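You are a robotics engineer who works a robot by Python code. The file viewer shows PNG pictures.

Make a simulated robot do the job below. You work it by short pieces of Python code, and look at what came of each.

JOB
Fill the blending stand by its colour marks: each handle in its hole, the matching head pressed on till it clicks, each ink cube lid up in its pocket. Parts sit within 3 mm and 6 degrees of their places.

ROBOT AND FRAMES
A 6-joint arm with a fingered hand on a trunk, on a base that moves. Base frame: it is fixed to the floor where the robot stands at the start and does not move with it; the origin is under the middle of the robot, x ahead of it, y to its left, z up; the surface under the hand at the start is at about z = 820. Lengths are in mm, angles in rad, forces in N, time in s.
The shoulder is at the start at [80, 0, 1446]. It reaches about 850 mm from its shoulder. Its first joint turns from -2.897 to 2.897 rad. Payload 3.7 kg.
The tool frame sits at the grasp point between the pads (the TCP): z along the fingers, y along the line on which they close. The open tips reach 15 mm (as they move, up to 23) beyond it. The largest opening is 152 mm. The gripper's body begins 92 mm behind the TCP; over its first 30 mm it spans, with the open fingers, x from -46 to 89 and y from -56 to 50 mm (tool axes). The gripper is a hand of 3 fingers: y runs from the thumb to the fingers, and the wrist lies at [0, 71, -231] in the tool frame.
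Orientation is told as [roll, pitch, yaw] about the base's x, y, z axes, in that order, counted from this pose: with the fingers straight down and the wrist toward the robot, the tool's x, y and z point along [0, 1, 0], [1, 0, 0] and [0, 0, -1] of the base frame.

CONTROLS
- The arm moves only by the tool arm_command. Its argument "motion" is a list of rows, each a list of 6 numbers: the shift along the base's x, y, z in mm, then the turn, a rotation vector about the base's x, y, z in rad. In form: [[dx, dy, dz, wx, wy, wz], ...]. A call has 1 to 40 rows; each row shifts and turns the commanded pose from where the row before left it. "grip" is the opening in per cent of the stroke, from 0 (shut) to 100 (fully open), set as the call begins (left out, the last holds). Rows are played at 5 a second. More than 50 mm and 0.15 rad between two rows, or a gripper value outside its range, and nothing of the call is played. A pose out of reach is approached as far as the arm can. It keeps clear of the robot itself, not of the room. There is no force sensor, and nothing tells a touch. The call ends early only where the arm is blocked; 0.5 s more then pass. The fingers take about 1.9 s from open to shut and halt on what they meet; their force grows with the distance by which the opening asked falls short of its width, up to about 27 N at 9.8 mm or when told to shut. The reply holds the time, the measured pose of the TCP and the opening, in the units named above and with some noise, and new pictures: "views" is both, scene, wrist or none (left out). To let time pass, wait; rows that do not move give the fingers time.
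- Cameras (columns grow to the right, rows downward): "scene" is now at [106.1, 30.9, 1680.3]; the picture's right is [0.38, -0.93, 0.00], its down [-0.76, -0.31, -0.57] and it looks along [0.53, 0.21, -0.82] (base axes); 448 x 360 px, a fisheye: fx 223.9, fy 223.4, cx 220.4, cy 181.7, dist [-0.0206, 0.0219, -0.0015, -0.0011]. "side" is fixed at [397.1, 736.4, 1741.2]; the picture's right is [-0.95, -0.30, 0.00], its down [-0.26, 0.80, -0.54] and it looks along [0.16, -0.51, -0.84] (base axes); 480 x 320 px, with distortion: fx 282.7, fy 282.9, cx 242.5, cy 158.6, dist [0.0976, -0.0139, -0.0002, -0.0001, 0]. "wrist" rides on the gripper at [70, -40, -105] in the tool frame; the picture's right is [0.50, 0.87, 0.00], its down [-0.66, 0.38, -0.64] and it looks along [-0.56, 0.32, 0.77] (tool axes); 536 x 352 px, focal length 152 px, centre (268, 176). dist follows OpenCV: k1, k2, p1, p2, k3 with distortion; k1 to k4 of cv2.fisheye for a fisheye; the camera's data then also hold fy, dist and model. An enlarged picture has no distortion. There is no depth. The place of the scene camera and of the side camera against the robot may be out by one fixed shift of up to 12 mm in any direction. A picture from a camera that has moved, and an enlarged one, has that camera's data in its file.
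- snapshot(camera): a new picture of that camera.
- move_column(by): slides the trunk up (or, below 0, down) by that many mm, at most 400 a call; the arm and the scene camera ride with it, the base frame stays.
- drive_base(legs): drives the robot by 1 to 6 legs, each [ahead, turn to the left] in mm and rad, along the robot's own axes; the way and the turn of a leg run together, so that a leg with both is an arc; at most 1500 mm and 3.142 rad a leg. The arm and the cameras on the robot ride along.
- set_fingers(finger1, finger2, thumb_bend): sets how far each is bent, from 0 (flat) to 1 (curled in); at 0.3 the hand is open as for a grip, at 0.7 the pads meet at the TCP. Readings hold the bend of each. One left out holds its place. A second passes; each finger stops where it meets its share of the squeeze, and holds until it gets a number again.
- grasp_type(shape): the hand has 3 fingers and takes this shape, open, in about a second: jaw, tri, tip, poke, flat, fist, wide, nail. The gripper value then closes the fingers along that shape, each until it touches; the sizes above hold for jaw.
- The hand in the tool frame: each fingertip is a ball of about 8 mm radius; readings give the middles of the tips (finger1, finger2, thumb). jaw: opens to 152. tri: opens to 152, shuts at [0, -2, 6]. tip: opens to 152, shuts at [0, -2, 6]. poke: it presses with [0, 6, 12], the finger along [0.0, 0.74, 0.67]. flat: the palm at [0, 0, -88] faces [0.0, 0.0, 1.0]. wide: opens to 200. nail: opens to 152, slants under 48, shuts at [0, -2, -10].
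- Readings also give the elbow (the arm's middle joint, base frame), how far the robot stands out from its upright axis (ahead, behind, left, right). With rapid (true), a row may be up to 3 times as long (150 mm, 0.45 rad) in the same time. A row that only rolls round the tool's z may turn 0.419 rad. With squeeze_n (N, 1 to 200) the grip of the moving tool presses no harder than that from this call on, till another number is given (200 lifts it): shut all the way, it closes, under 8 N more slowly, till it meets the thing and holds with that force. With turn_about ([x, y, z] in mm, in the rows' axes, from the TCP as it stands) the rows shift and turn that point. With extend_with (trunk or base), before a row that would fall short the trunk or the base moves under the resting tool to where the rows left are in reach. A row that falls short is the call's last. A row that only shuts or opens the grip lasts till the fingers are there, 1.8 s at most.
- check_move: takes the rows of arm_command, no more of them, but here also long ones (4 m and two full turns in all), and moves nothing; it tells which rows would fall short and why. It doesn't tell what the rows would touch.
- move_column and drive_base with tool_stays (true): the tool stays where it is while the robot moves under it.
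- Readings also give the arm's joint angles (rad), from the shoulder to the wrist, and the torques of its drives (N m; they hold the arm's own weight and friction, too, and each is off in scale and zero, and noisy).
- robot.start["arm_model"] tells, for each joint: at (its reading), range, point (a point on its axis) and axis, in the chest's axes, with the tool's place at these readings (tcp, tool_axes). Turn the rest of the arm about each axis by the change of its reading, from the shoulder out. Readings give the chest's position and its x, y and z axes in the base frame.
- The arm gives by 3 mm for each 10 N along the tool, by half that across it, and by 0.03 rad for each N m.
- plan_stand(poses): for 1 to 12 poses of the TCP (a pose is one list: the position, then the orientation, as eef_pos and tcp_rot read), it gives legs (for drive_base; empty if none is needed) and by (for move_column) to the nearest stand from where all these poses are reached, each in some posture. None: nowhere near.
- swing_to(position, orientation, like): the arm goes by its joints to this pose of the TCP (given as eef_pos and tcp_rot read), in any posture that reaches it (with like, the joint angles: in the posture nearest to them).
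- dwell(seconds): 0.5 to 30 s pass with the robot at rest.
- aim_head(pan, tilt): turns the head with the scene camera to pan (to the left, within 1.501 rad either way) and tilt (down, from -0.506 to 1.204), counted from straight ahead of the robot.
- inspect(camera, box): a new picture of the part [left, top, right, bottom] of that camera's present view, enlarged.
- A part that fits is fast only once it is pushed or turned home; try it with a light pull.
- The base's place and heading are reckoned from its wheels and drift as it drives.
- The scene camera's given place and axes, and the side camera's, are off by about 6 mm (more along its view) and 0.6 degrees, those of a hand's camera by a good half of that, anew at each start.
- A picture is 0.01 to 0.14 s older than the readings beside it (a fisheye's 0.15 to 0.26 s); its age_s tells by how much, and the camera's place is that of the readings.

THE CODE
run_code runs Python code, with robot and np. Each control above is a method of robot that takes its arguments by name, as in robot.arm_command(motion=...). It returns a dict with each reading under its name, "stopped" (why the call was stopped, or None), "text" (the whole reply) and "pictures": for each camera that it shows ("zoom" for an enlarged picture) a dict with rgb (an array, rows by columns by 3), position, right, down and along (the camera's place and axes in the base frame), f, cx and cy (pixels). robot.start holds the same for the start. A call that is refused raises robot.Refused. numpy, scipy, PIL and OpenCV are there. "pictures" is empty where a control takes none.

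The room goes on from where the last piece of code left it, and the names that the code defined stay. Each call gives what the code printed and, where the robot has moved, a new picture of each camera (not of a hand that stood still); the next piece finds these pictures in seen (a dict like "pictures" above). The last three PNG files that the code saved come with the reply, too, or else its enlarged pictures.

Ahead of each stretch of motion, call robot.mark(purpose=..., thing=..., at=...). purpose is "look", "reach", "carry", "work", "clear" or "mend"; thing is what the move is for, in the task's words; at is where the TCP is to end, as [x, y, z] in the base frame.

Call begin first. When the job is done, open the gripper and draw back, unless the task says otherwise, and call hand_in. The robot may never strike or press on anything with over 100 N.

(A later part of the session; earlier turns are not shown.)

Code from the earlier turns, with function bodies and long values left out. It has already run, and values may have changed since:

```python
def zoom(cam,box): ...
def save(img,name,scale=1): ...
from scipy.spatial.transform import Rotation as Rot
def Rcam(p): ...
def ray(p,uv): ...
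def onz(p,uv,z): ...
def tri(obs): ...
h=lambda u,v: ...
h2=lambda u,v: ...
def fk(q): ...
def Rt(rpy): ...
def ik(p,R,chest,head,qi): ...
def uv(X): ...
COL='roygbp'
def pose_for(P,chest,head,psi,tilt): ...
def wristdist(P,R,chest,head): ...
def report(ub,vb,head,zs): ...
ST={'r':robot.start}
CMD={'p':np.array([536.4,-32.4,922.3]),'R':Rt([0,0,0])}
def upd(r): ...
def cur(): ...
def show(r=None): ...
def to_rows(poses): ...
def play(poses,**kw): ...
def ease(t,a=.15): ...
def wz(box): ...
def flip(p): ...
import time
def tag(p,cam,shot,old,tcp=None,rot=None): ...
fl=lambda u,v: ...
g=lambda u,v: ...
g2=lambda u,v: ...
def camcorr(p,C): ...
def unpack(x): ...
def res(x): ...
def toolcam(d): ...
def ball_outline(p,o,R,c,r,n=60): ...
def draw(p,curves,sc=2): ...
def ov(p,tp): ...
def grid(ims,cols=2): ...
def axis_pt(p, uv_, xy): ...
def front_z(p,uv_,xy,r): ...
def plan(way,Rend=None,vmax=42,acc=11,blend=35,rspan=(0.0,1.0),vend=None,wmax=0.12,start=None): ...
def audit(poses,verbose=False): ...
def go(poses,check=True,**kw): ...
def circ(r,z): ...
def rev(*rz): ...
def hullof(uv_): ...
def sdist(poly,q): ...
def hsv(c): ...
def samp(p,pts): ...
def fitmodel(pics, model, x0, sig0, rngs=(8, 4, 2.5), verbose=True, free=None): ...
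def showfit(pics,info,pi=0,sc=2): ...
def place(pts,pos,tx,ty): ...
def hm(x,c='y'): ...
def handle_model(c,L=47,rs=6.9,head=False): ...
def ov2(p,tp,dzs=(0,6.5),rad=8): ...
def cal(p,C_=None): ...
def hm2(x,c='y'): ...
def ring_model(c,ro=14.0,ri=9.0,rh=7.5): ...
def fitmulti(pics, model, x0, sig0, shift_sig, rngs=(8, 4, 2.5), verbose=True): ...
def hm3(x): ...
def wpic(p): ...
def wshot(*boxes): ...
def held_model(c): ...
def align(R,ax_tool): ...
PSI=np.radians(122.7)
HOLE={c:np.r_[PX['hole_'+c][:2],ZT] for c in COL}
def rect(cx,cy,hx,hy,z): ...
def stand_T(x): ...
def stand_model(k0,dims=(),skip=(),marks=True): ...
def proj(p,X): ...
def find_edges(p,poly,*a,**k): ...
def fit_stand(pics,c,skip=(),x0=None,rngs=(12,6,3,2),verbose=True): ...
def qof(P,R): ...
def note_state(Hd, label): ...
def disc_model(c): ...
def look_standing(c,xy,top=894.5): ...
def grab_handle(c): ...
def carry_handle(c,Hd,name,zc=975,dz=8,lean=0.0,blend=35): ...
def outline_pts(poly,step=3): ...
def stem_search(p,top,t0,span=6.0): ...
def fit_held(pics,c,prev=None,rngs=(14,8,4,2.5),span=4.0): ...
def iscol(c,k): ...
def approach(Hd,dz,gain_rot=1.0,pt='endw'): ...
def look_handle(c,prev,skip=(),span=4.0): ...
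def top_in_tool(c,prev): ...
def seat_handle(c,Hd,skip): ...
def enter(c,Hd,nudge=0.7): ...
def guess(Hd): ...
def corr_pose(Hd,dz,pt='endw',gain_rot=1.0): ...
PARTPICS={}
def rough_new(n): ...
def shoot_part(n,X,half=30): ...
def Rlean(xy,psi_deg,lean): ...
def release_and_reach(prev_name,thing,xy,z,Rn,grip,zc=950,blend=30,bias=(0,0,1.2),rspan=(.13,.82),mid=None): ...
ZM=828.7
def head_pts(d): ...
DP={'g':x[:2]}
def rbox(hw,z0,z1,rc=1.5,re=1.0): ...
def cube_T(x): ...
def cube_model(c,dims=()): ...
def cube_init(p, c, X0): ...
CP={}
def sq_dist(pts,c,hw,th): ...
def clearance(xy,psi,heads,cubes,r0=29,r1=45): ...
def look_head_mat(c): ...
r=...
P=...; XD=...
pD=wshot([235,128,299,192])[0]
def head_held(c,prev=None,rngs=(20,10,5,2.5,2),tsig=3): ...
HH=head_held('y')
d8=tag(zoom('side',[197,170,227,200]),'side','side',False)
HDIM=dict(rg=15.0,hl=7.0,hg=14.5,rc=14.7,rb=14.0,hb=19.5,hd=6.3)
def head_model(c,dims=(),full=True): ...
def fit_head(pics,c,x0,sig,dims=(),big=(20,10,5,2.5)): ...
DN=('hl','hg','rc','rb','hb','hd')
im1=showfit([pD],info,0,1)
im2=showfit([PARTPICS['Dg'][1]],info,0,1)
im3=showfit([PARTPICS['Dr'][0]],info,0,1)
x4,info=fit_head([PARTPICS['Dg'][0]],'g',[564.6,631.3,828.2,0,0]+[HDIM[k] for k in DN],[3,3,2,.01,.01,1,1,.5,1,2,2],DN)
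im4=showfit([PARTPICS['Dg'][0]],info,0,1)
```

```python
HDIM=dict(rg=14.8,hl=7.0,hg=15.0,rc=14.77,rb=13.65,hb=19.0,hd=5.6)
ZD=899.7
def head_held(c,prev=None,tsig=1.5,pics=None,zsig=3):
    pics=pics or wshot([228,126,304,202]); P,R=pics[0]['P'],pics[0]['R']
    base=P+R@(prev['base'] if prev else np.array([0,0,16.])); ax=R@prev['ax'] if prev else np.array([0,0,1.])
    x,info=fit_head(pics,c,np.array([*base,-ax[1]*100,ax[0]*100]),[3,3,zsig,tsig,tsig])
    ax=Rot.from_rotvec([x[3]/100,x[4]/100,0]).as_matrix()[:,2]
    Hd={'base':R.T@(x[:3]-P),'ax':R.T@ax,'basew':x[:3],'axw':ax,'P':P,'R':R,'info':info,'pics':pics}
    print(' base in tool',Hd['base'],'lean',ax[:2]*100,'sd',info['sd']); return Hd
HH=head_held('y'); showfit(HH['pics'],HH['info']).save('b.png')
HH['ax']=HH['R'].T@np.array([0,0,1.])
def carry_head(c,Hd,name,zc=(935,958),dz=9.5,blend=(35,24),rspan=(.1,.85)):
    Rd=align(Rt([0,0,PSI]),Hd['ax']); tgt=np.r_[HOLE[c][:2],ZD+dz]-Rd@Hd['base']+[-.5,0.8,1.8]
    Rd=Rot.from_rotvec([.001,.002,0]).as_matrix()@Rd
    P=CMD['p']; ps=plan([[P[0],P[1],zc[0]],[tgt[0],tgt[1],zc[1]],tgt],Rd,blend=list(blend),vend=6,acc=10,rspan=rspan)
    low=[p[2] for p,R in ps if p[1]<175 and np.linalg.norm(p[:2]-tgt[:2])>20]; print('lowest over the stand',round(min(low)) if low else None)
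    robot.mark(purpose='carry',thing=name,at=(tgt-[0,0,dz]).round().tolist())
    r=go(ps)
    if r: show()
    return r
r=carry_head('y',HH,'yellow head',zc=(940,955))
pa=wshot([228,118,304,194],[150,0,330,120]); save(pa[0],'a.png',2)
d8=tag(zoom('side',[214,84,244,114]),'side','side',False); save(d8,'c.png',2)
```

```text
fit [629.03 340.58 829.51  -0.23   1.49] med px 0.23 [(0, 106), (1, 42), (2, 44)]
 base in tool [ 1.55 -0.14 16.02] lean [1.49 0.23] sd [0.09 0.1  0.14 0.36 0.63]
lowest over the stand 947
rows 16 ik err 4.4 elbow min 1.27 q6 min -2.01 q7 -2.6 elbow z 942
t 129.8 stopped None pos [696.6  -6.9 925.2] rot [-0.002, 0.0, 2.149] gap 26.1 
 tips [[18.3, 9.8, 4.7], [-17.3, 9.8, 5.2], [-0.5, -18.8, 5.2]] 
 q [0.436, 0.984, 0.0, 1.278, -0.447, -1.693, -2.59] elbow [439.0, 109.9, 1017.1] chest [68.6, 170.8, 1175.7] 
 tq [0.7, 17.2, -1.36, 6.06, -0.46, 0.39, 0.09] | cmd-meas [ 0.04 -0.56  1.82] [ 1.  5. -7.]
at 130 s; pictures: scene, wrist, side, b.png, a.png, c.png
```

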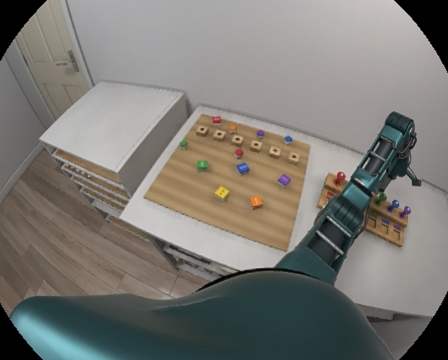

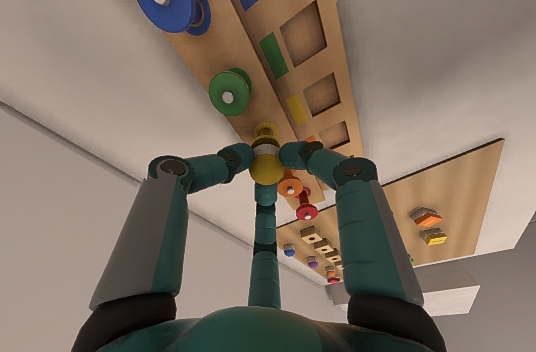

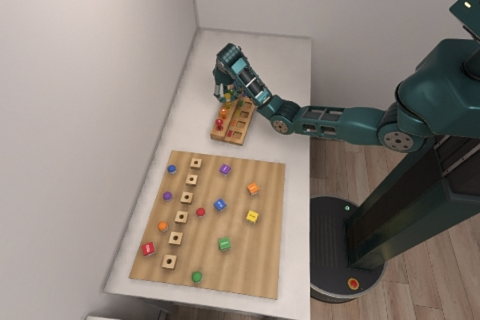

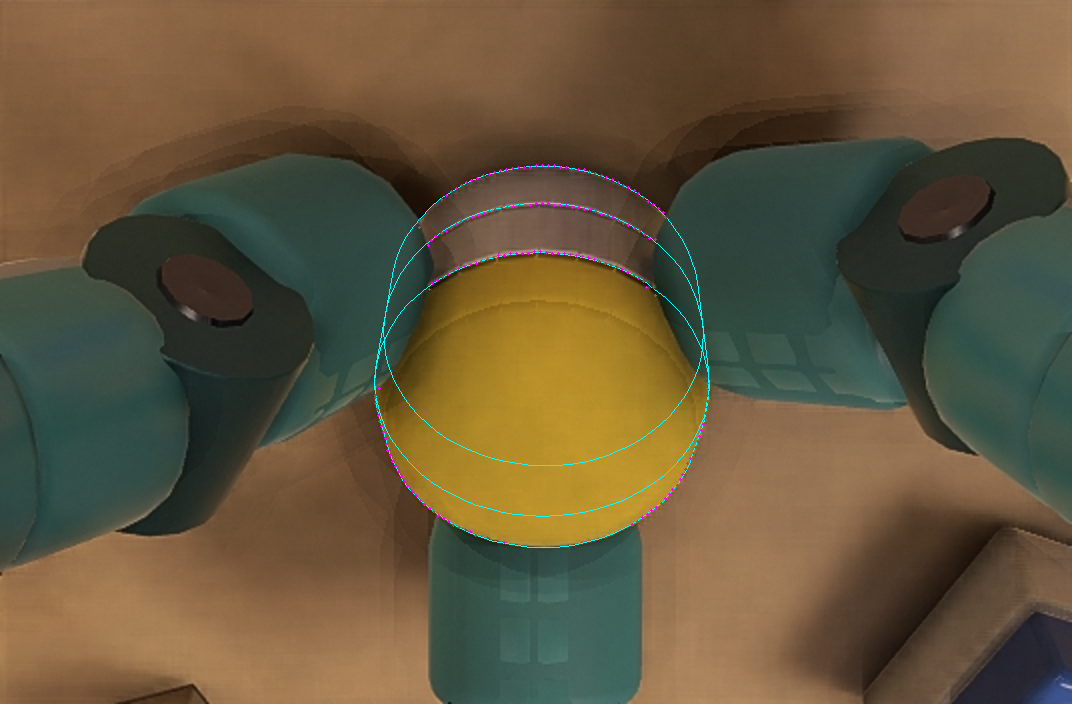

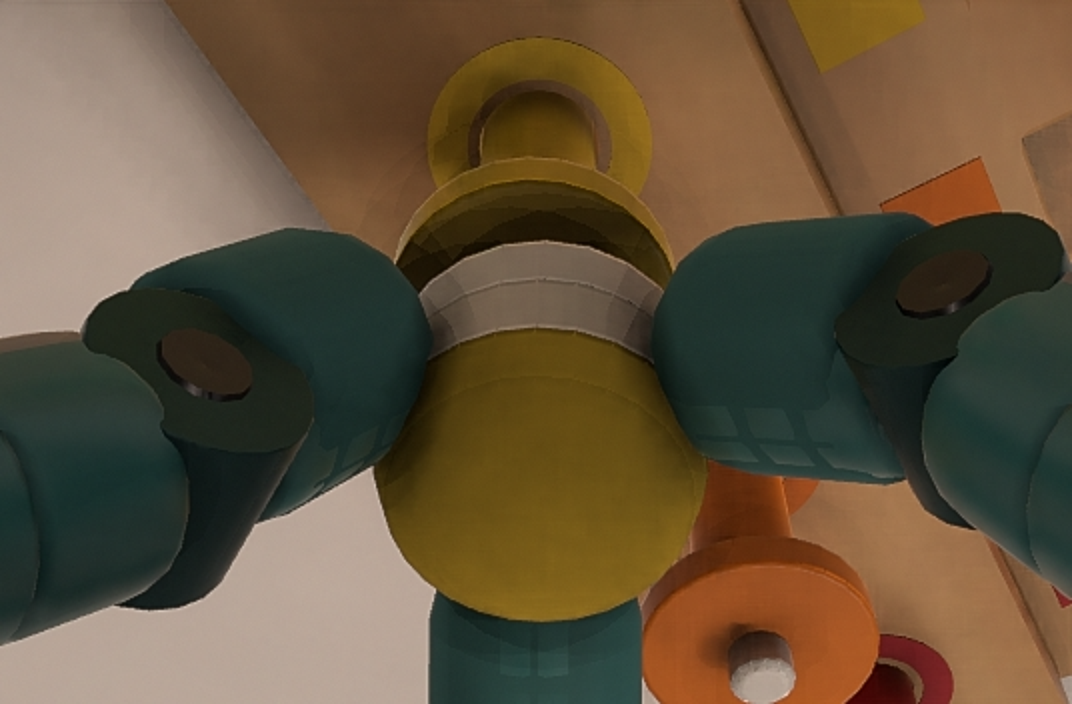

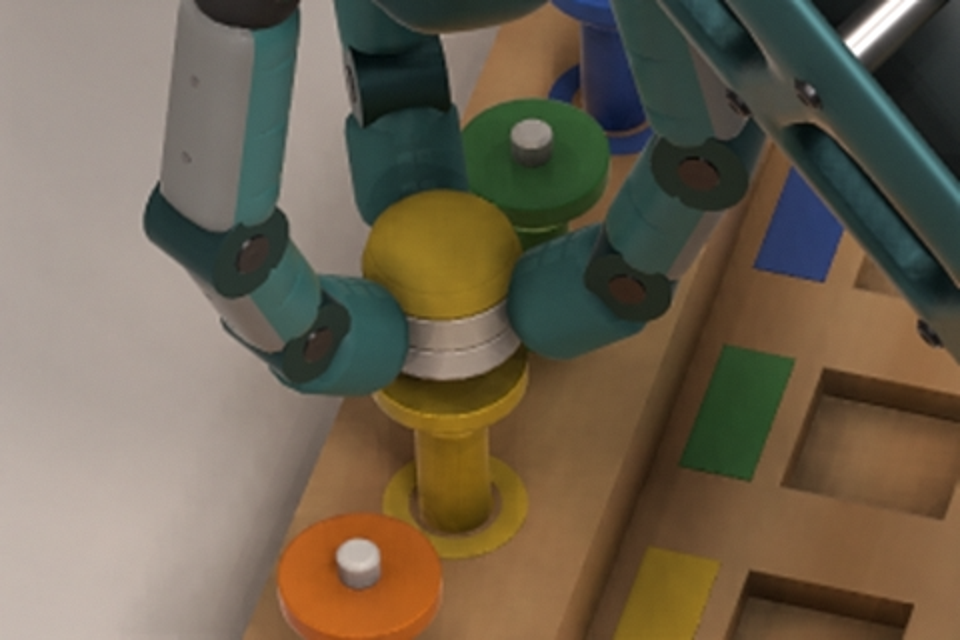

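```python
def pair_model(c):
    hm_=head_model(c)
    def m(x):
        o=hm_(x[:5]); T=lambda a:a+x[5:8]
        return o+[(T(rev((14.7,-.1),(14.9,-.4))),'notfinger','any',[0,1,2]),(T(rev((14.9,-.5),(14.9,-5.5),(14.5,-6))),'notfinger','any',[0,1,2,3])]
    return m
def score(p,prims,ks,cap=20):
    hs=[hullof(proj(p,m[0])) for m in prims]; tot=0;n_=0
    for k in ks:
        q,n=outline_pts(hs[k],3); ok=(q[:,0]>5)&(q[:,1]>5)&(q[:,0]<p['rgb'].shape[1]-6)&(q[:,1]<p['rgb'].shape[0]-6)
        for j in prims[k][3]: ok&=sdist(hs[j],q)>2.5
        q,n=q[ok],n[ok]
        if len(q)==0: continue
        good=~iscol(samp(p,q+n*3),'finger')&~iscol(samp(p,q-n*3),'finger')
        tot+=(np.minimum(np.linalg.norm(samp(p,q-n*1.1)-samp(p,q+n*1.1),axis=1),cap)*good).sum(); n_+=good.sum()
    return tot/max(n_,40)
def side_pic(X,half=32):
    base=cal(tag(dict(robot.start['pictures']['side']),'side','side',False)); c_=(np.array(X)-base['position'])@Rcam(base); xn,yn=c_[:2]/c_[2]; r2=xn*xn+yn*yn; k=1+.0976*r2-.0139*r2*r2
    u,v=xn*k*282.7+242.5,yn*k*282.9+158.6; w=13
    return cal(tag(zoom('side',[u-w,v-w,u+w,v+w]),'side','side',False))
SSH=[np.zeros(2)]
def look_pair(c,prev,use_side=True,skip_disc=False):
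    pics=wshot([228,120,304,196],[150,0,330,120])
    Hd=head_held(c,prev,pics=pics[:1]); P=Hd['P']
    xs,inf2=fit_stand(pics,c,skip=tuple(k for k in COL if k!=c))
    ax=Hd['axw']; xh=np.r_[Hd['basew'],-ax[1]*100,ax[0]*100]; M=pair_model(c); d0=xs[:3]+[0,0,40.0]
    b=max((score(pics[0],M(np.r_[xh,d0+[a,b_,0]]),(3,4)),a,b_) for a in np.arange(-2.4,2.5,.3) for b_ in np.arange(-2.4,2.5,.3)); d0=d0+[b[1],b[2],0]
    x0=np.r_[xh,d0]; PS=[pics[0]]; sh_=[0]
    if use_side:
        S=side_pic(d0+[0,0,8]); samp(S,np.zeros((1,2))); prim=M(x0)
        def shifted(a,b_): q=dict(S); q['position']=S['position']+Rcam(S)[:,:2]@[a,b_]; return q
        bs=max((score(shifted(a,b_),prim,(0,1,2,3,4)),a,b_) for a in SSH[0][0]+np.arange(-3,3.1,.4) for b_ in SSH[0][1]+np.arange(-3,3.1,.4))
        PS.append(shifted(bs[1],bs[2])); sh_.append(1.5)
    x,info=fitmulti(PS,M,x0,[2,2,2,2,2,2,2,.3],sh_,rngs=(2.5,2,1.5),verbose=False)
    ax=Rot.from_rotvec([x[3]/100,x[4]/100,0]).as_matrix()[:,2]; R=Hd['R']
    print(' wrist only: head - disc',(xh[:3]-d0),'| both:',x[:3]-x[5:8],'lean',ax[:2]*100,'disc - hole',x[5:8]-xs[:3],'side shift',(np.array(bs[1:])+x[8:10]) if use_side else None,'med',round(info['med'],2))
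    Hd.update(basew=x[:3],axw=ax,base=R.T@(x[:3]-P),ax=R.T@ax,hole=x[5:8],off=x[:3]-x[5:8],stand=xs[:3])
    ims=[showfit(info['pics'],info,i,2) for i in range(len(PS))]; ims[0].save('a.png')
    if use_side: ims[1].save('b.png')
    return Hd
t0=time.time(); HH=look_pair('y',HH); print(time.time()-t0)
```

```text
fit [695.05  -8.22 909.8    2.44   1.43] med px 0.31 [(0, 89), (1, 41), (2, 41)]
 base in tool [ 1.16  0.17 16.09] lean [ 1.43 -2.44] sd [0.14 0.13 0.19 0.47 0.77]
 stand [695.67  -8.97 858.79   4.67  -0.03   0.31] med 0.16 n 357
 wrist only: head - disc [-1.22  1.05 11.01] | both: [-0.77  1.55  9.96] lean [ 1.54 -2.51] disc - hole [ 0.2  -0.66 40.79] side shift [-0.04 -1.29] med 0.27
7.000607490539551
at 130 s; pictures: a.png, b.png
```

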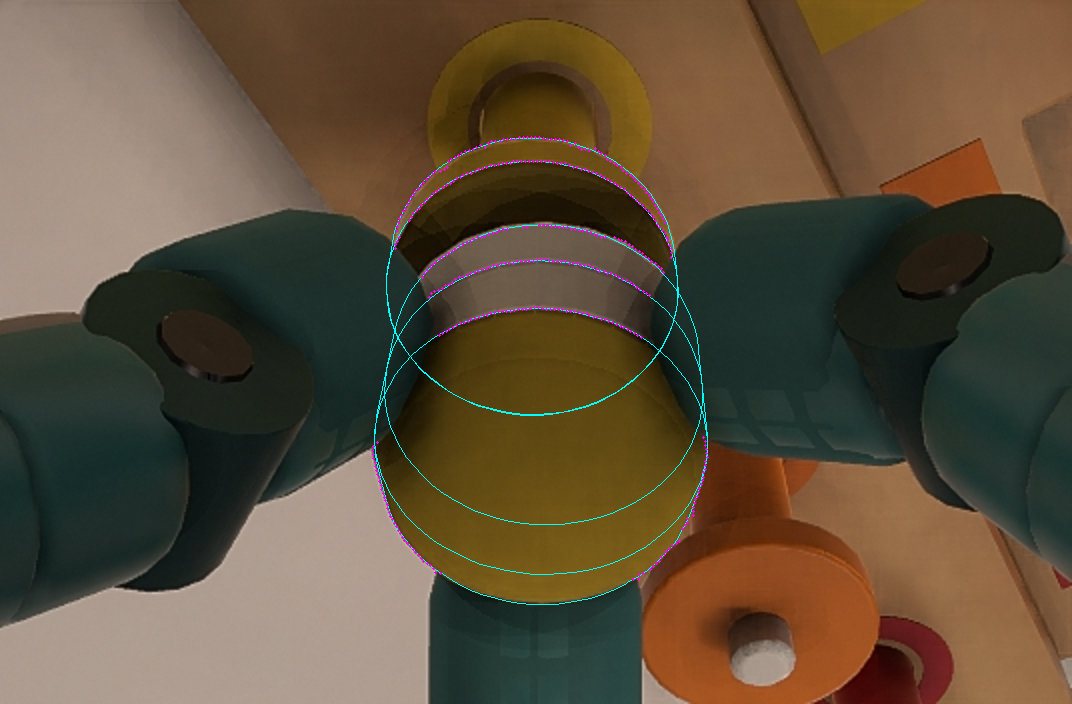

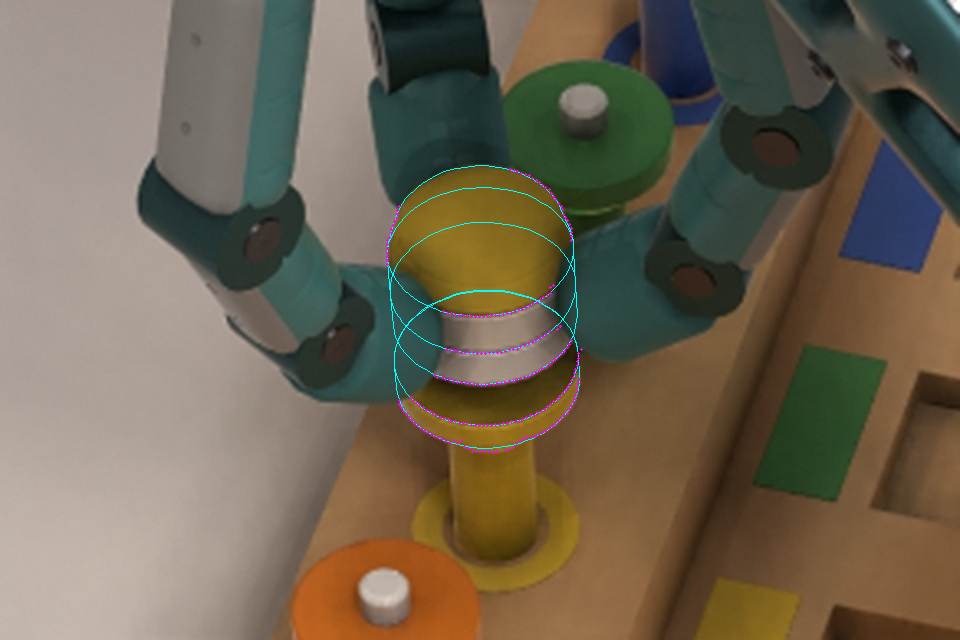

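```python
SSH[0]=np.array([0,-1.3])
robot.mark(purpose='work',thing='yellow head',at=[696,-8,914])
approach(HH,7.0,gain_rot=0,pt='basew'); HH=look_pair('y',HH)
```

```text
step [ 0.77 -1.55 -2.96]
t 130.5 stopped None pos [697.1 -10.5 922.3] rot [-0.002, 0.0, 2.149] gap 26.1 
 tips [[18.3, 9.8, 4.7], [-17.3, 9.8, 5.2], [-0.5, -18.8, 5.2]] 
 q [0.438, 0.981, 0.0, 1.271, -0.447, -1.682, -2.587] elbow [438.4, 107.7, 1016.8] chest [68.5, 170.6, 1175.7] 
 tq [0.58, 16.71, -1.42, 5.46, -0.44, 0.33, 0.08] | cmd-meas [0.31 1.49 1.75] [ 1.  5. -7.]
fit [695.68 -10.86 906.25   2.56   1.26] med px 0.29 [(0, 93), (1, 41), (2, 33)]
 base in tool [ 0.99  0.22 16.29] lean [ 1.26 -2.56] sd [0.13 0.12 0.17 0.48 0.72]
 stand [695.36 -10.18 859.04   4.61   0.05   0.31] med 0.15 n 354
 wrist only: head - disc [-1.48 -2.18  7.21] | both: [-1.06 -1.76  6.08] lean [ 0.96 -2.38] disc - hole [ 1.5   1.16 40.92] side shift [ 0.39 -1.97] med 0.29
at 131 s; pictures: scene, wrist, side, a.png, b.png
```

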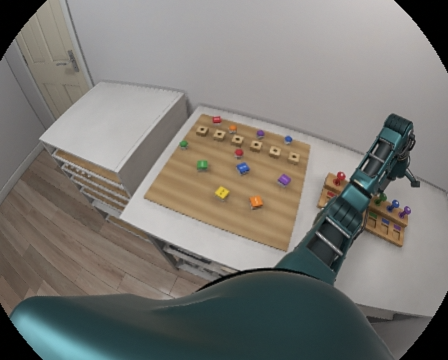

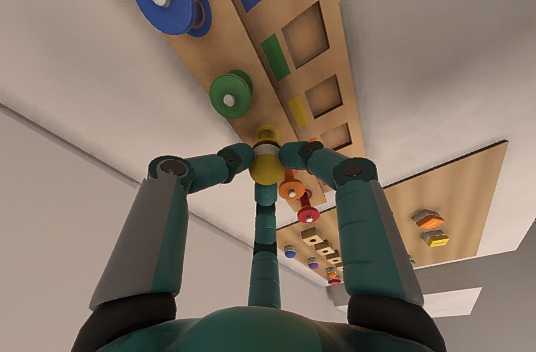

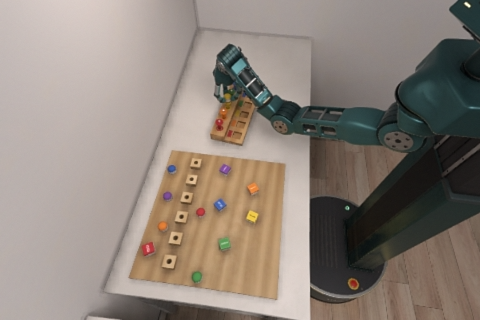

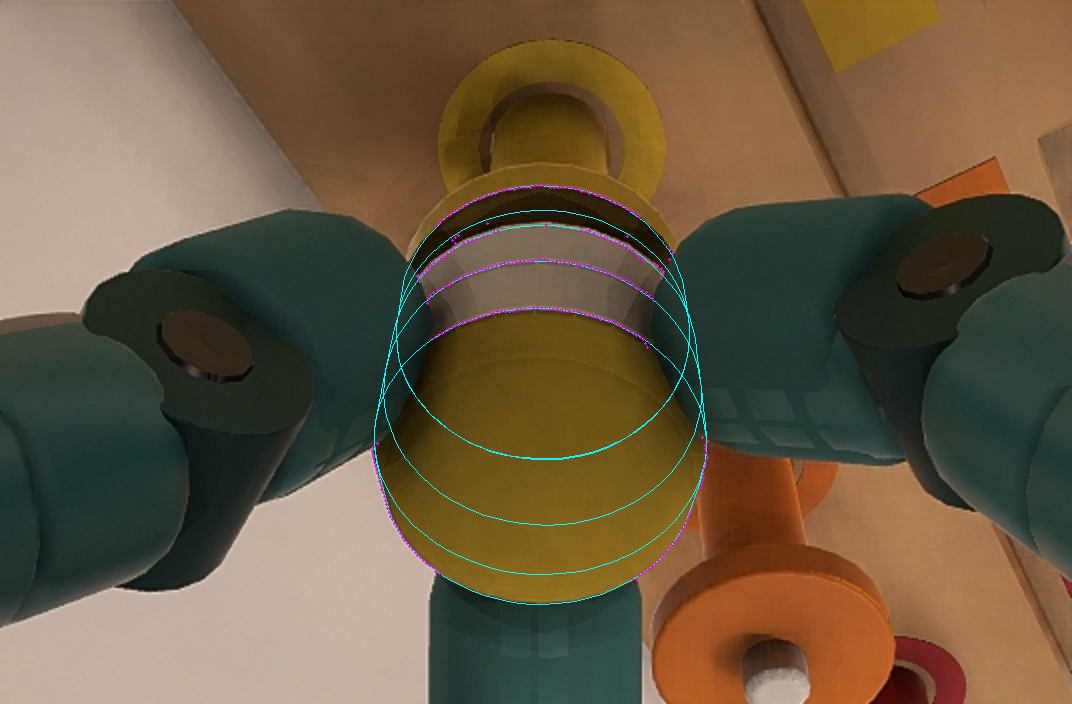

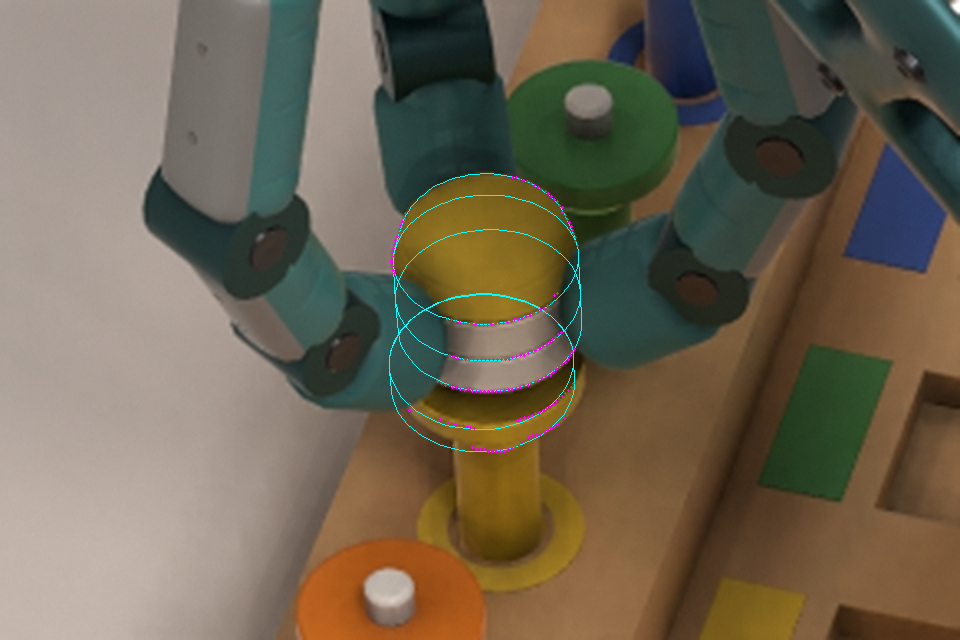

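```python
def look_pair(c,prev,use_side=True):
    pics=wshot([228,120,304,196],[150,0,330,120])
    Hd=head_held(c,prev,pics=pics[:1]); P=Hd['P']
    xs,inf2=fit_stand(pics,c,skip=tuple(k for k in COL if k!=c))
    ax=Hd['axw']; xh=np.r_[Hd['basew'],-ax[1]*100,ax[0]*100]; M=pair_model(c)
    d0=xs[:3]+prev.get('rel',np.array([0,0,40.6])); sp=0.9 if 'rel' in prev else 1.5
    b=max((score(pics[0],M(np.r_[xh,d0+[a,b_,0]]),(3,))+score(pics[0],M(np.r_[xh,d0+[a,b_,0]]),(4,)),a,b_) for a in np.arange(-sp,sp+.01,.3) for b_ in np.arange(-sp,sp+.01,.3)); d0=d0+[b[1],b[2],0]
    x0=np.r_[xh,d0]; PS=[pics[0]]; sh_=[0]
    if use_side:
        S=side_pic(d0+[0,0,8]); samp(S,np.zeros((1,2))); prim=M(x0)
        def shifted(a,b_): q=dict(S); q['position']=S['position']+Rcam(S)[:,:2]@[a,b_]; return q
        bs=max((score(shifted(a,b_),prim,(0,1,2,3,4)),a,b_) for a in SSH[0][0]+np.arange(-2.4,2.5,.4) for b_ in SSH[0][1]+np.arange(-2.4,2.5,.4))
        PS.append(shifted(bs[1],bs[2])); sh_.append(1.5)
    x,info=fitmulti(PS,M,x0,[2,2,2,2,2,2,2,.3],sh_,rngs=(2.5,2,1.5),verbose=False)
    ax=Rot.from_rotvec([x[3]/100,x[4]/100,0]).as_matrix()[:,2]; R=Hd['R']
    print(' wrist only: head - disc',(xh[:3]-d0),'| both:',x[:3]-x[5:8],'lean',ax[:2]*100,'disc - hole',x[5:8]-xs[:3],'head - hole',x[:3]-xs[:3],'side shift',(np.array(bs[1:])+x[8:10]) if use_side else None,'med',round(info['med'],2))
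    Hd.update(basew=x[:3],axw=ax,base=R.T@(x[:3]-P),ax=R.T@ax,hole=x[5:8],off=x[:3]-x[5:8],stand=xs[:3],rel=x[5:8]-xs[:3])
    ims=[showfit(info['pics'],info,i,2) for i in range(len(PS))]; ims[0].save('a.png')
    if use_side: ims[1].save('b.png'); save(S,'c.png',2)
    return Hd
HH['rel']=np.array([0.2,-.66,40.8])
p0=CMD['p'].copy()
play([(p0+[0,0,-1.5],CMD['R']),(p0+[0,0,-3.5],CMD['R']),(p0+[0,0,-5.4],CMD['R'])]); show()
HH=look_pair('y',HH)
```

```text
t 131.3 stopped None pos [696.9  -8.4 919.8] rot [-0.004, 0.002, 2.149] gap 26.1 
 tips [[18.3, 9.8, 4.7], [-17.3, 9.8, 5.2], [-0.5, -18.8, 5.2]] 
 q [0.436, 0.979, 0.0, 1.265, -0.447, -1.674, -2.581] elbow [437.6, 107.2, 1016.8] chest [67.9, 170.9, 1175.8] 
 tq [0.32, 14.65, -1.36, 4.02, -0.38, 0.21, 0.13] | cmd-meas [ 0.51 -0.61 -1.15] [ 2.  7. -7.]
fit [695.77  -9.1  903.99   1.63   1.25] med px 0.23 [(0, 92), (1, 41), (2, 29)]
 base in tool [ 1.21  0.04 15.94] lean [ 1.25 -1.63] sd [0.13 0.16 0.16 0.62 0.79]
 stand [695.42  -8.1  858.98   4.65   0.08   0.29] med 0.16 n 356
 wrist only: head - disc [-0.15  0.26  4.22] | both: [-0.16  0.15  4.18] lean [ 1.31 -1.74] disc - hole [ 0.51 -1.09 40.79] head - hole [ 0.35 -0.94 44.97] side shift [-0.07 -0.84] med 0.25
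at 131 s; pictures: scene, wrist, side, a.png, b.png, c.png
```

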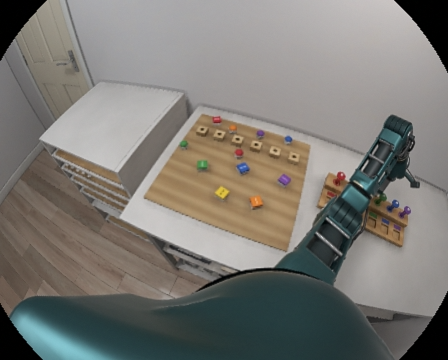

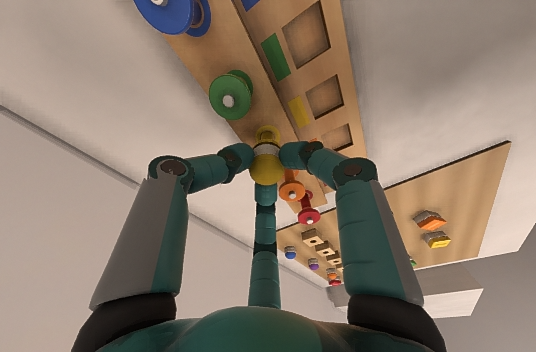

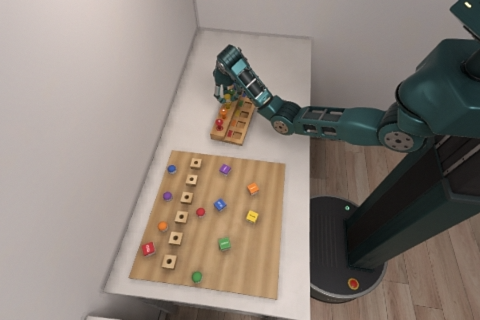

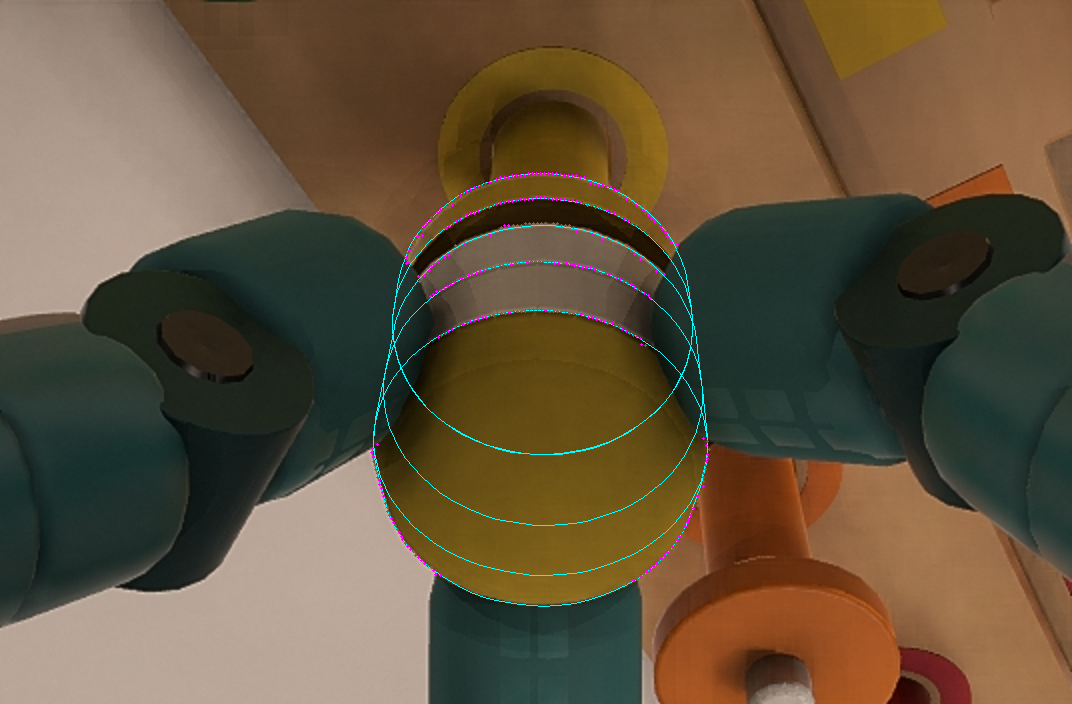

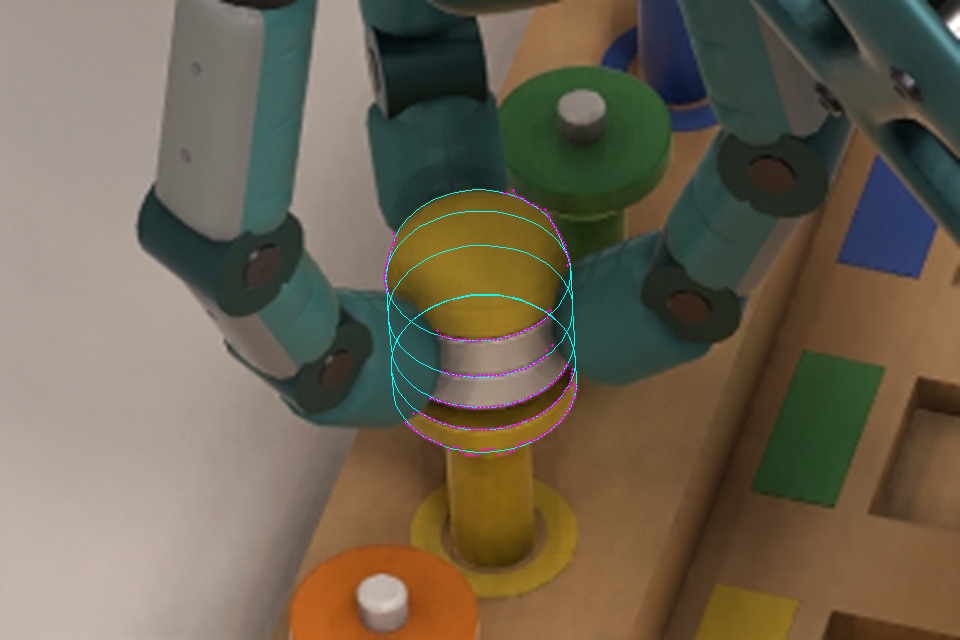

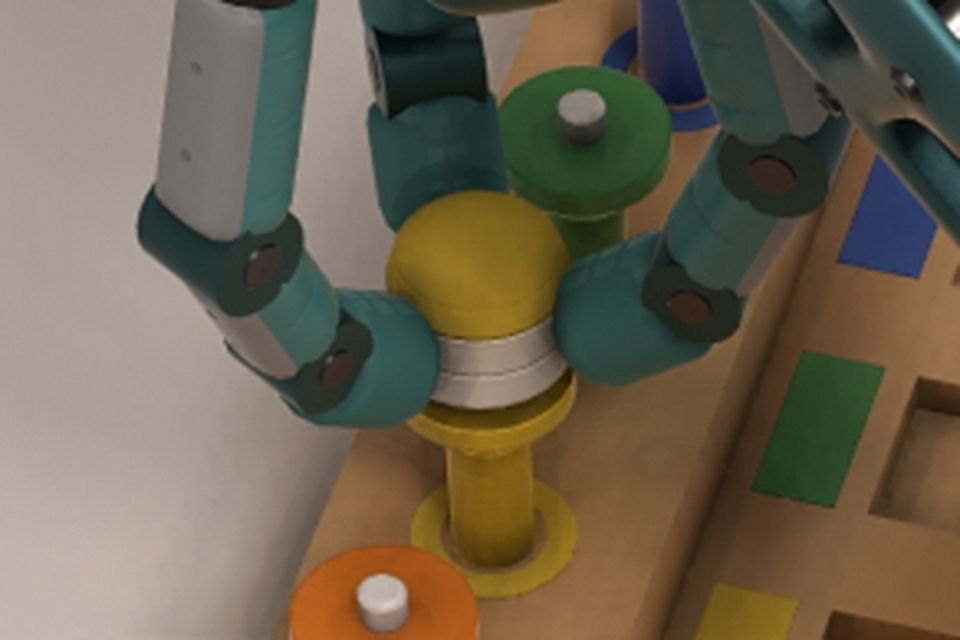

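```python
p0=CMD['p'].copy()
play([(p0+[0,0,-2],CMD['R']),(p0+[0,0,-4],CMD['R']),(p0+[0,0,-6],CMD['R'])]); show()
HH=look_pair('y',HH)
```

```text
t 132.3 stopped None pos [697.8  -9.8 915.3] rot [-0.007, 0.003, 2.145] gap 26.7 
 tips [[18.3, 9.8, 4.7], [-17.3, 9.8, 5.2], [-0.5, -18.8, 5.2]] 
 q [0.436, 0.97, 0.0, 1.262, -0.447, -1.66, -2.574] elbow [438.8, 106.9, 1011.0] chest [66.4, 170.3, 1176.0] 
 tq [0.46, 13.52, -1.47, 3.09, -0.22, -0.01, 0.1] | cmd-meas [-0.39  0.79 -2.65] [ 1. 10. -3.]
fit [696.75 -10.21 899.85   0.66   0.87] med px 0.23 [(0, 91), (1, 42), (2, 46)]
 base in tool [ 1.41 -0.1  15.59] lean [ 0.87 -0.66] sd [0.09 0.1  0.15 0.41 0.58]
 stand [695.61  -9.55 859.49   4.49   0.16   0.36] med 0.15 n 354
 wrist only: head - disc [-0.27 -0.47 -0.44] | both: [-0.14 -0.13 -0.35] lean [ 0.59 -0.46] disc - hole [ 1.32 -0.55 40.71] head - hole [ 1.18 -0.69 40.36] side shift [ 0.33 -2.28] med 0.25
at 132 s; pictures: scene, wrist, side, a.png, b.png, c.png
```

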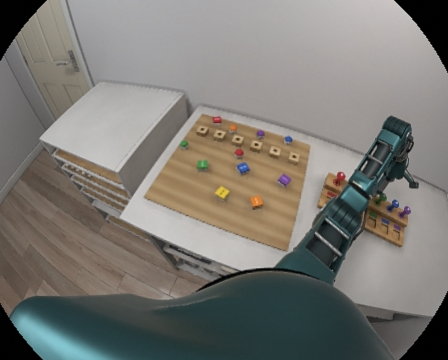

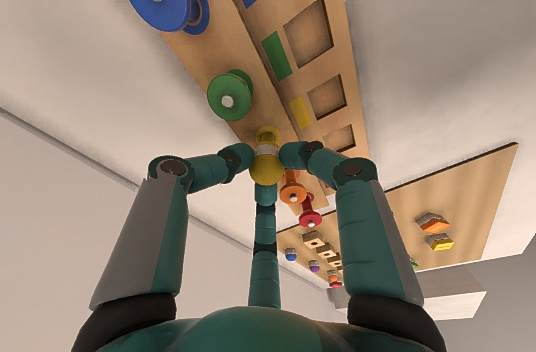

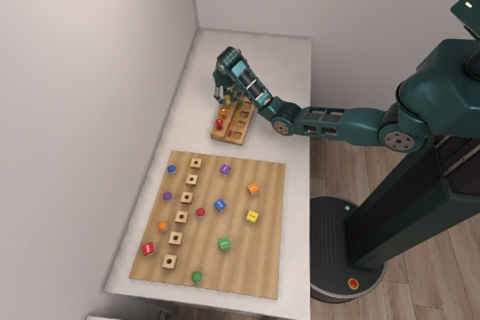

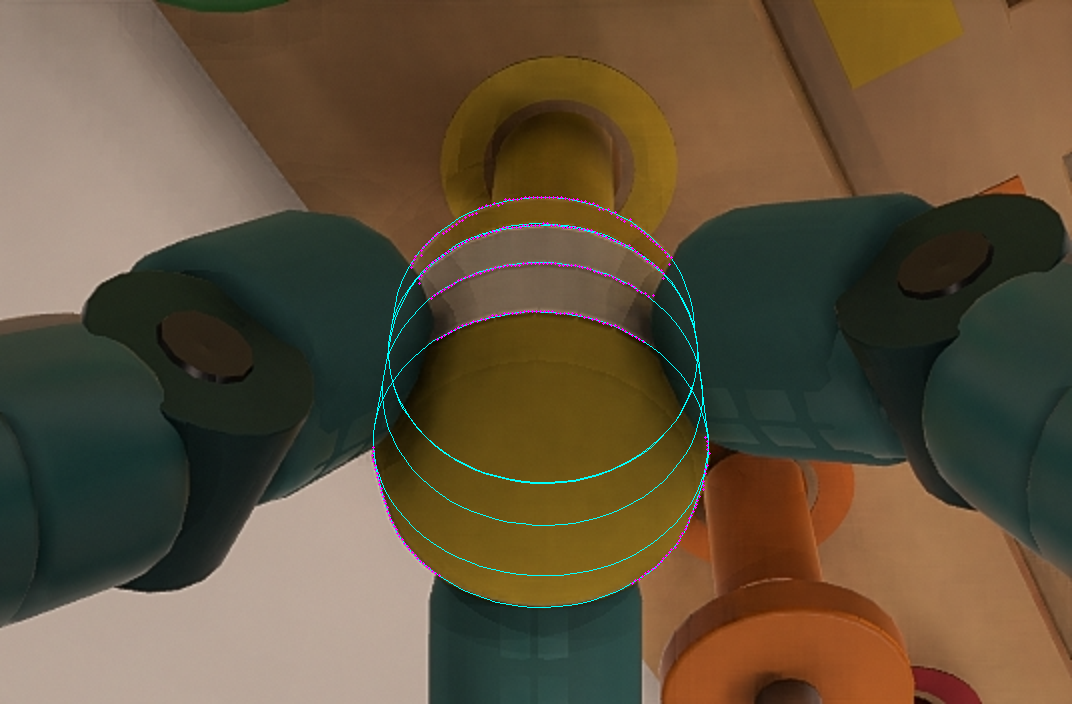

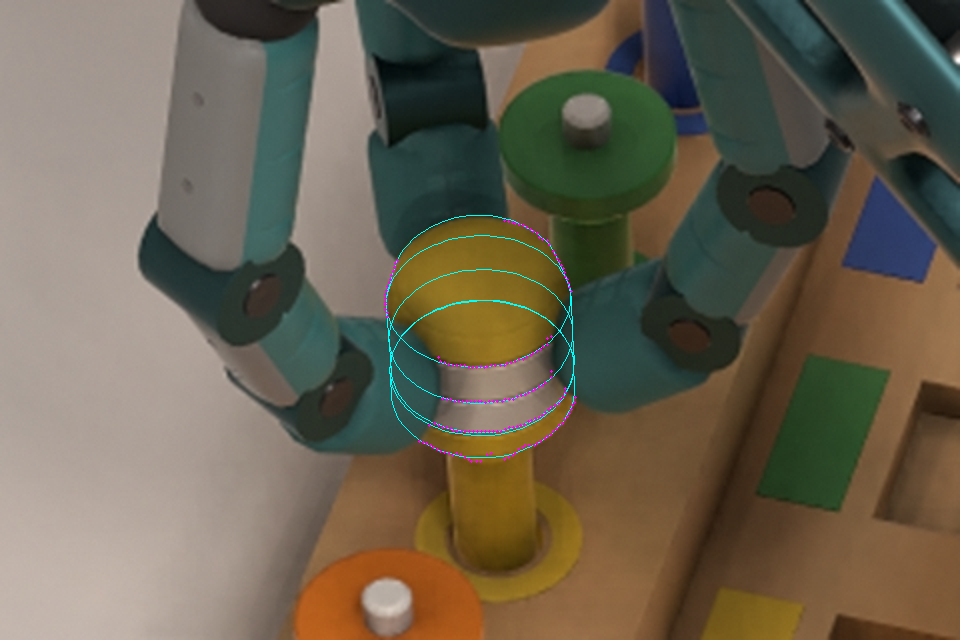

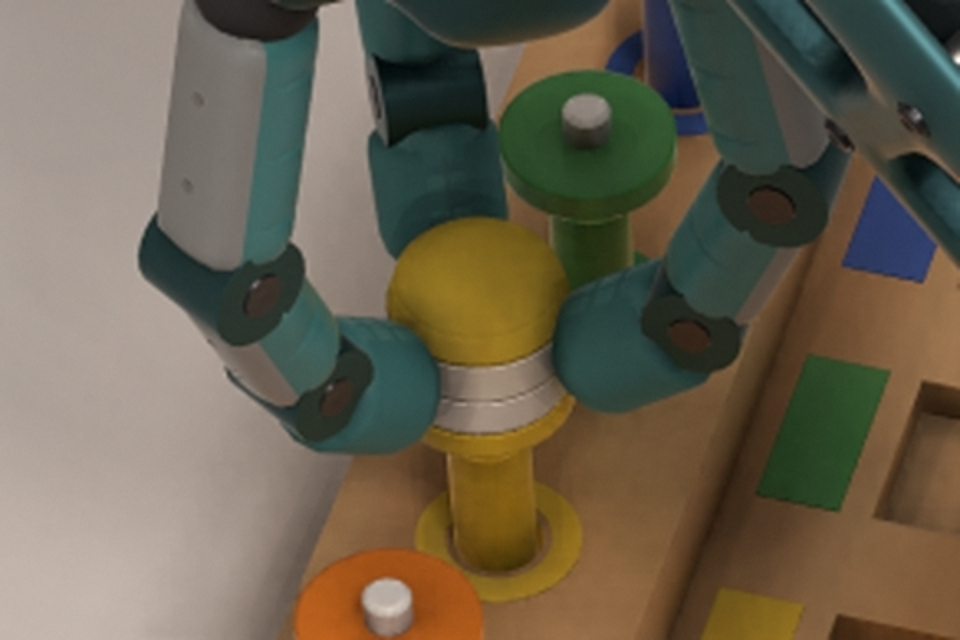

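```python
p0=CMD['p'].copy()
play([(p0+[0,0,-2],CMD['R']),(p0+[0,0,-3.5],CMD['R'])]); show()
play([(p0+[0,0,1],CMD['R']),(p0+[-.3,0,6],CMD['R']),(p0+[-.5,0,9.5],CMD['R'])]); show()
HH['rel']=HH['rel']*[1,1,0]+[-.5,0,45.4]
HH=look_pair('y',HH)
```

```text
t 133.0 stopped None pos [697.6  -9.3 915.3] rot [-0.009, 0.008, 2.144] gap 26.7 
 tips [[18.3, 9.8, 4.7], [-17.3, 9.8, 5.2], [-0.5, -18.8, 5.2]] 
 q [0.436, 0.967, 0.0, 1.265, -0.447, -1.658, -2.574] elbow [437.1, 107.3, 1009.0] chest [66.6, 171.5, 1175.9] 
 tq [0.44, 10.77, -1.33, 1.7, 0.0, -0.19, 0.11] | cmd-meas [-0.19  0.29 -6.15] [ 4. 15. -3.]
t 134.1 stopped None pos [697.4  -9.1 918.4] rot [-0.003, 0.0, 2.147] gap 27.2 
 tips [[18.3, 9.8, 4.7], [-17.3, 9.8, 5.2], [0.8, -19.8, 5.2]] 
 q [0.436, 0.976, 0.0, 1.271, -0.447, -1.677, -2.583] elbow [436.6, 109.4, 1011.3] chest [68.6, 170.2, 1176.3] 
 tq [0.52, 17.63, -1.46, 5.83, -0.45, 0.33, 0.06] | cmd-meas [-0.49  0.09  3.75] [ 1.  5. -5.]
fit [696.76  -9.91 903.2    0.1    1.7 ] med px 0.27 [(0, 90), (1, 42), (2, 48)]
 base in tool [ 1.43 -0.33 15.89] lean [ 1.7 -0.1] sd [0.1  0.1  0.15 0.45 0.63]
 stand [696.56  -9.31 859.14   4.48   0.08   0.38] med 0.15 n 365
 wrist only: head - disc [-0.02 -0.34 -1.34] | both: [-0.25 -0.22 -1.08] lean [ 2.14 -0.39] disc - hole [ 0.39 -0.35 45.16] head - hole [ 0.14 -0.56 44.08] side shift [-0.67 -2.37] med 0.31
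at 134 s; pictures: scene, wrist, side, a.png, b.png, c.png
```

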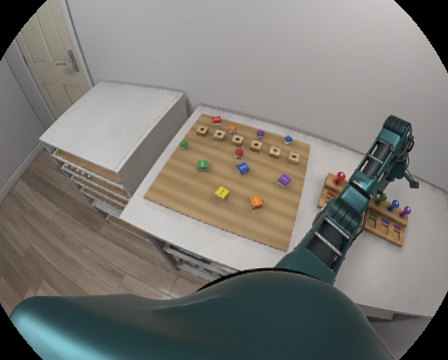

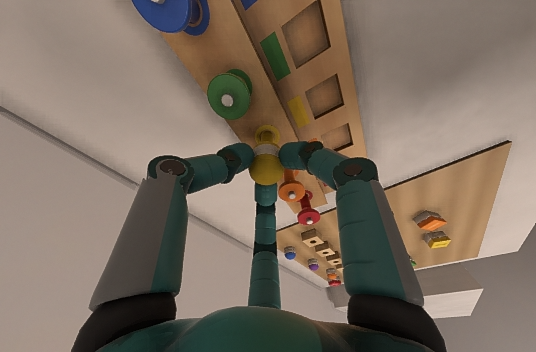

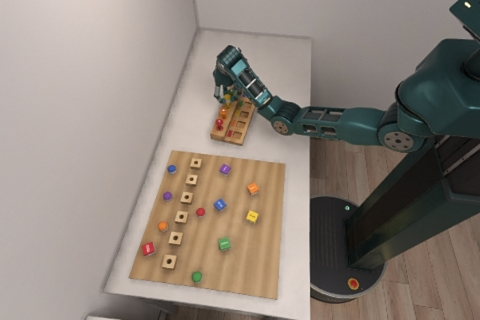

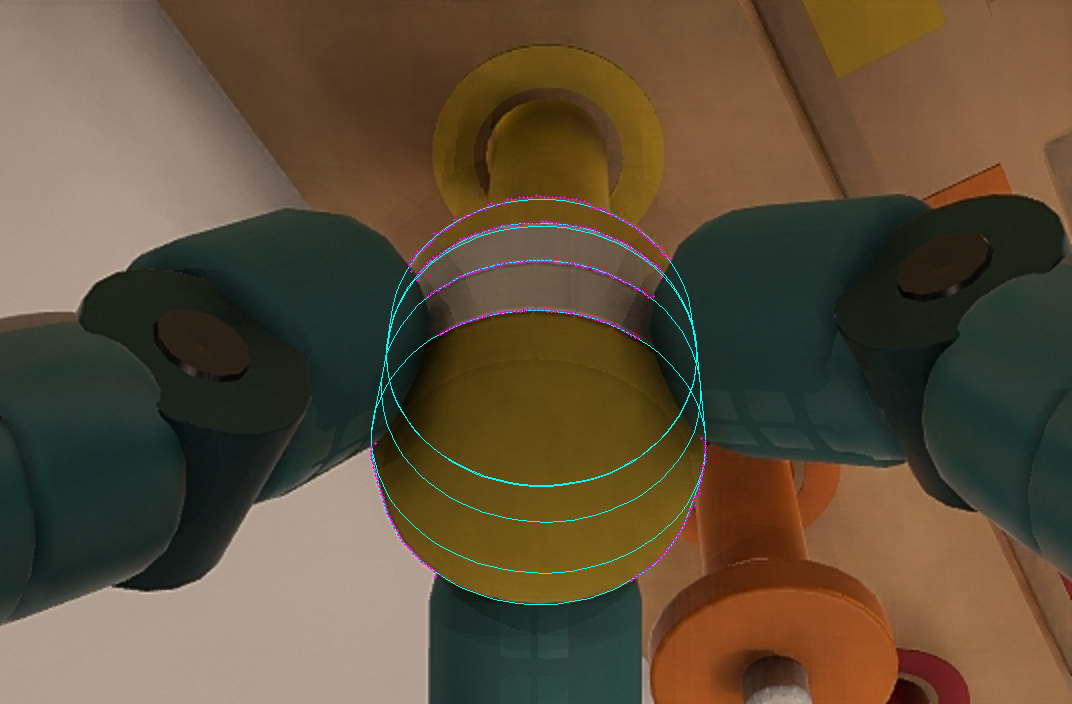

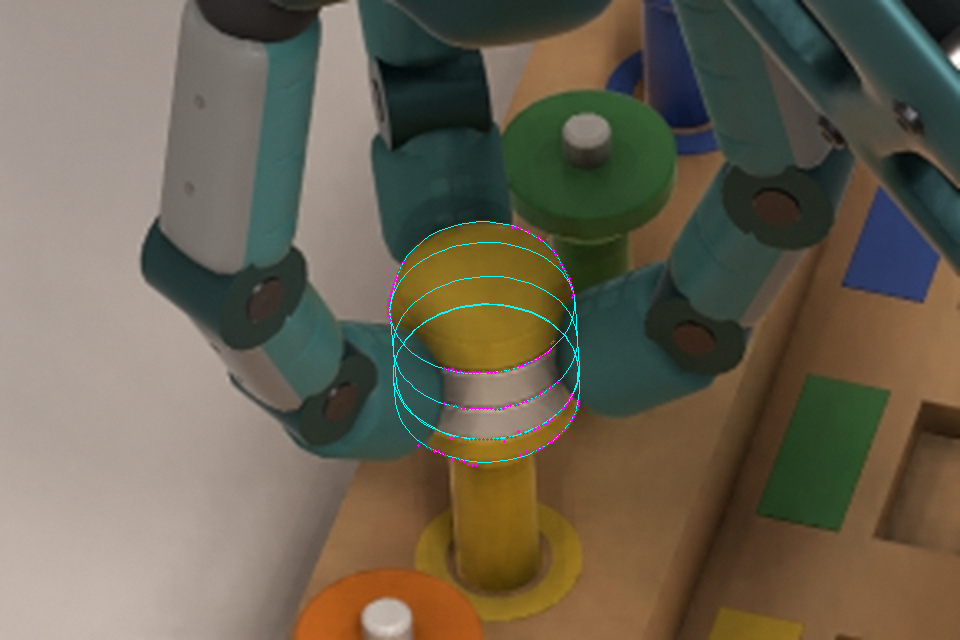

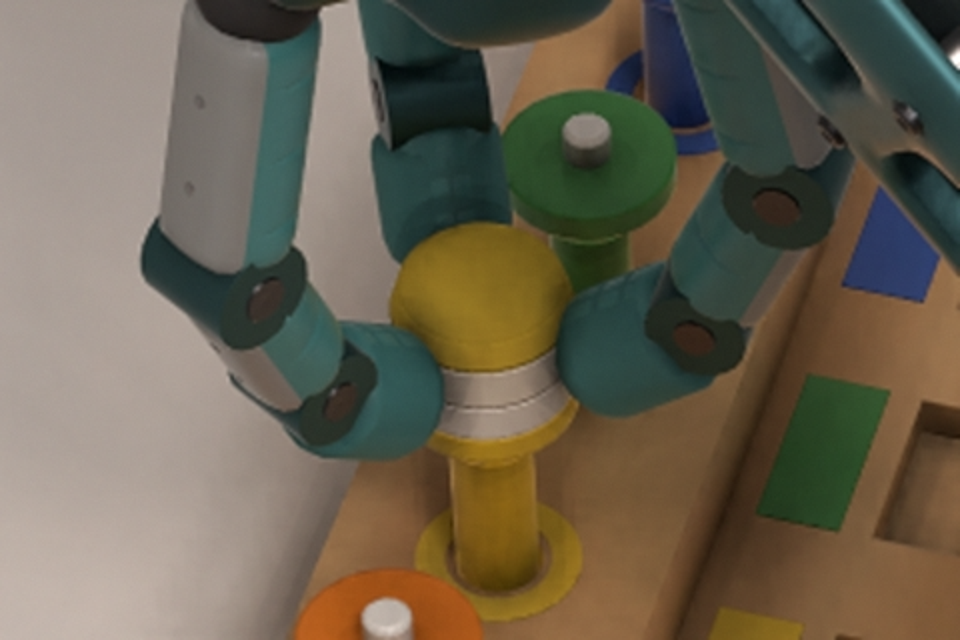

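```python
def set_down(d=5.2):
    p0=CMD['p'].copy(); play([(p0+[0,0,-d*.6],CMD['R']),(p0+[0,0,-d],CMD['R'])]); print(' set down at',ST['r']['eef_pos'])
def head_path(prev_xy,xy,zhi=958,zlo=898):
    # stay high till past the stand's left end, then sink toward the mat
    a,b=np.array(prev_xy[:2]),np.array(xy); t=np.clip((165-a[1])/(b[1]-a[1]),0.15,.8); return np.r_[a+(b-a)*t,zhi-6]
def reach_head(prev,c,name,psi,lean=0.0,grip=28,bias=(-.6,0,2.4),rspan=(.13,.82),z=851.5):
    r=release_and_reach(prev,name,DP[c],z,Rlean(DP[c],psi,lean),grip,zc=(958,900),blend=[19,60,26],bias=bias,rspan=rspan,mid=head_path(CMD['p'],DP[c]))
    return r
def look_head_mat(c):
    pics=wshot([222,116,312,196])
    x,info=fit_head(pics,c,np.array([*DP[c],ZM,0,0]),[4,4,1,.01,.01]); P,R=pics[0]['P'],pics[0]['R']
    print(' head - tcp',x[:3]-P); showfit(pics,info).save('a.png'); return x[:3],P,R
ZM=828.3
set_down()
r=reach_head('yellow head','r','red head',125)
if r: XD,P,R=look_head_mat('r'); save(side_pic([*DP['r'],850]),'b.png',2)
```

```text
set down at [696.9, -8.1, 915.9]
rows 18 ik err 6.5 elbow min 1.09 q6 min -2.01 q7 -2.6 elbow z 992
NOT PLAYED: would fall short: row 10, 12 (row 10: joint 5 at its end (1 is at the shoulder); short by 41.0 mm and 0.0 rad; another posture of the arm reaches the last pose; with extend_with the robot looks for a place from which the rows are in reach)
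at 135 s; pictures: scene, wrist, side
```

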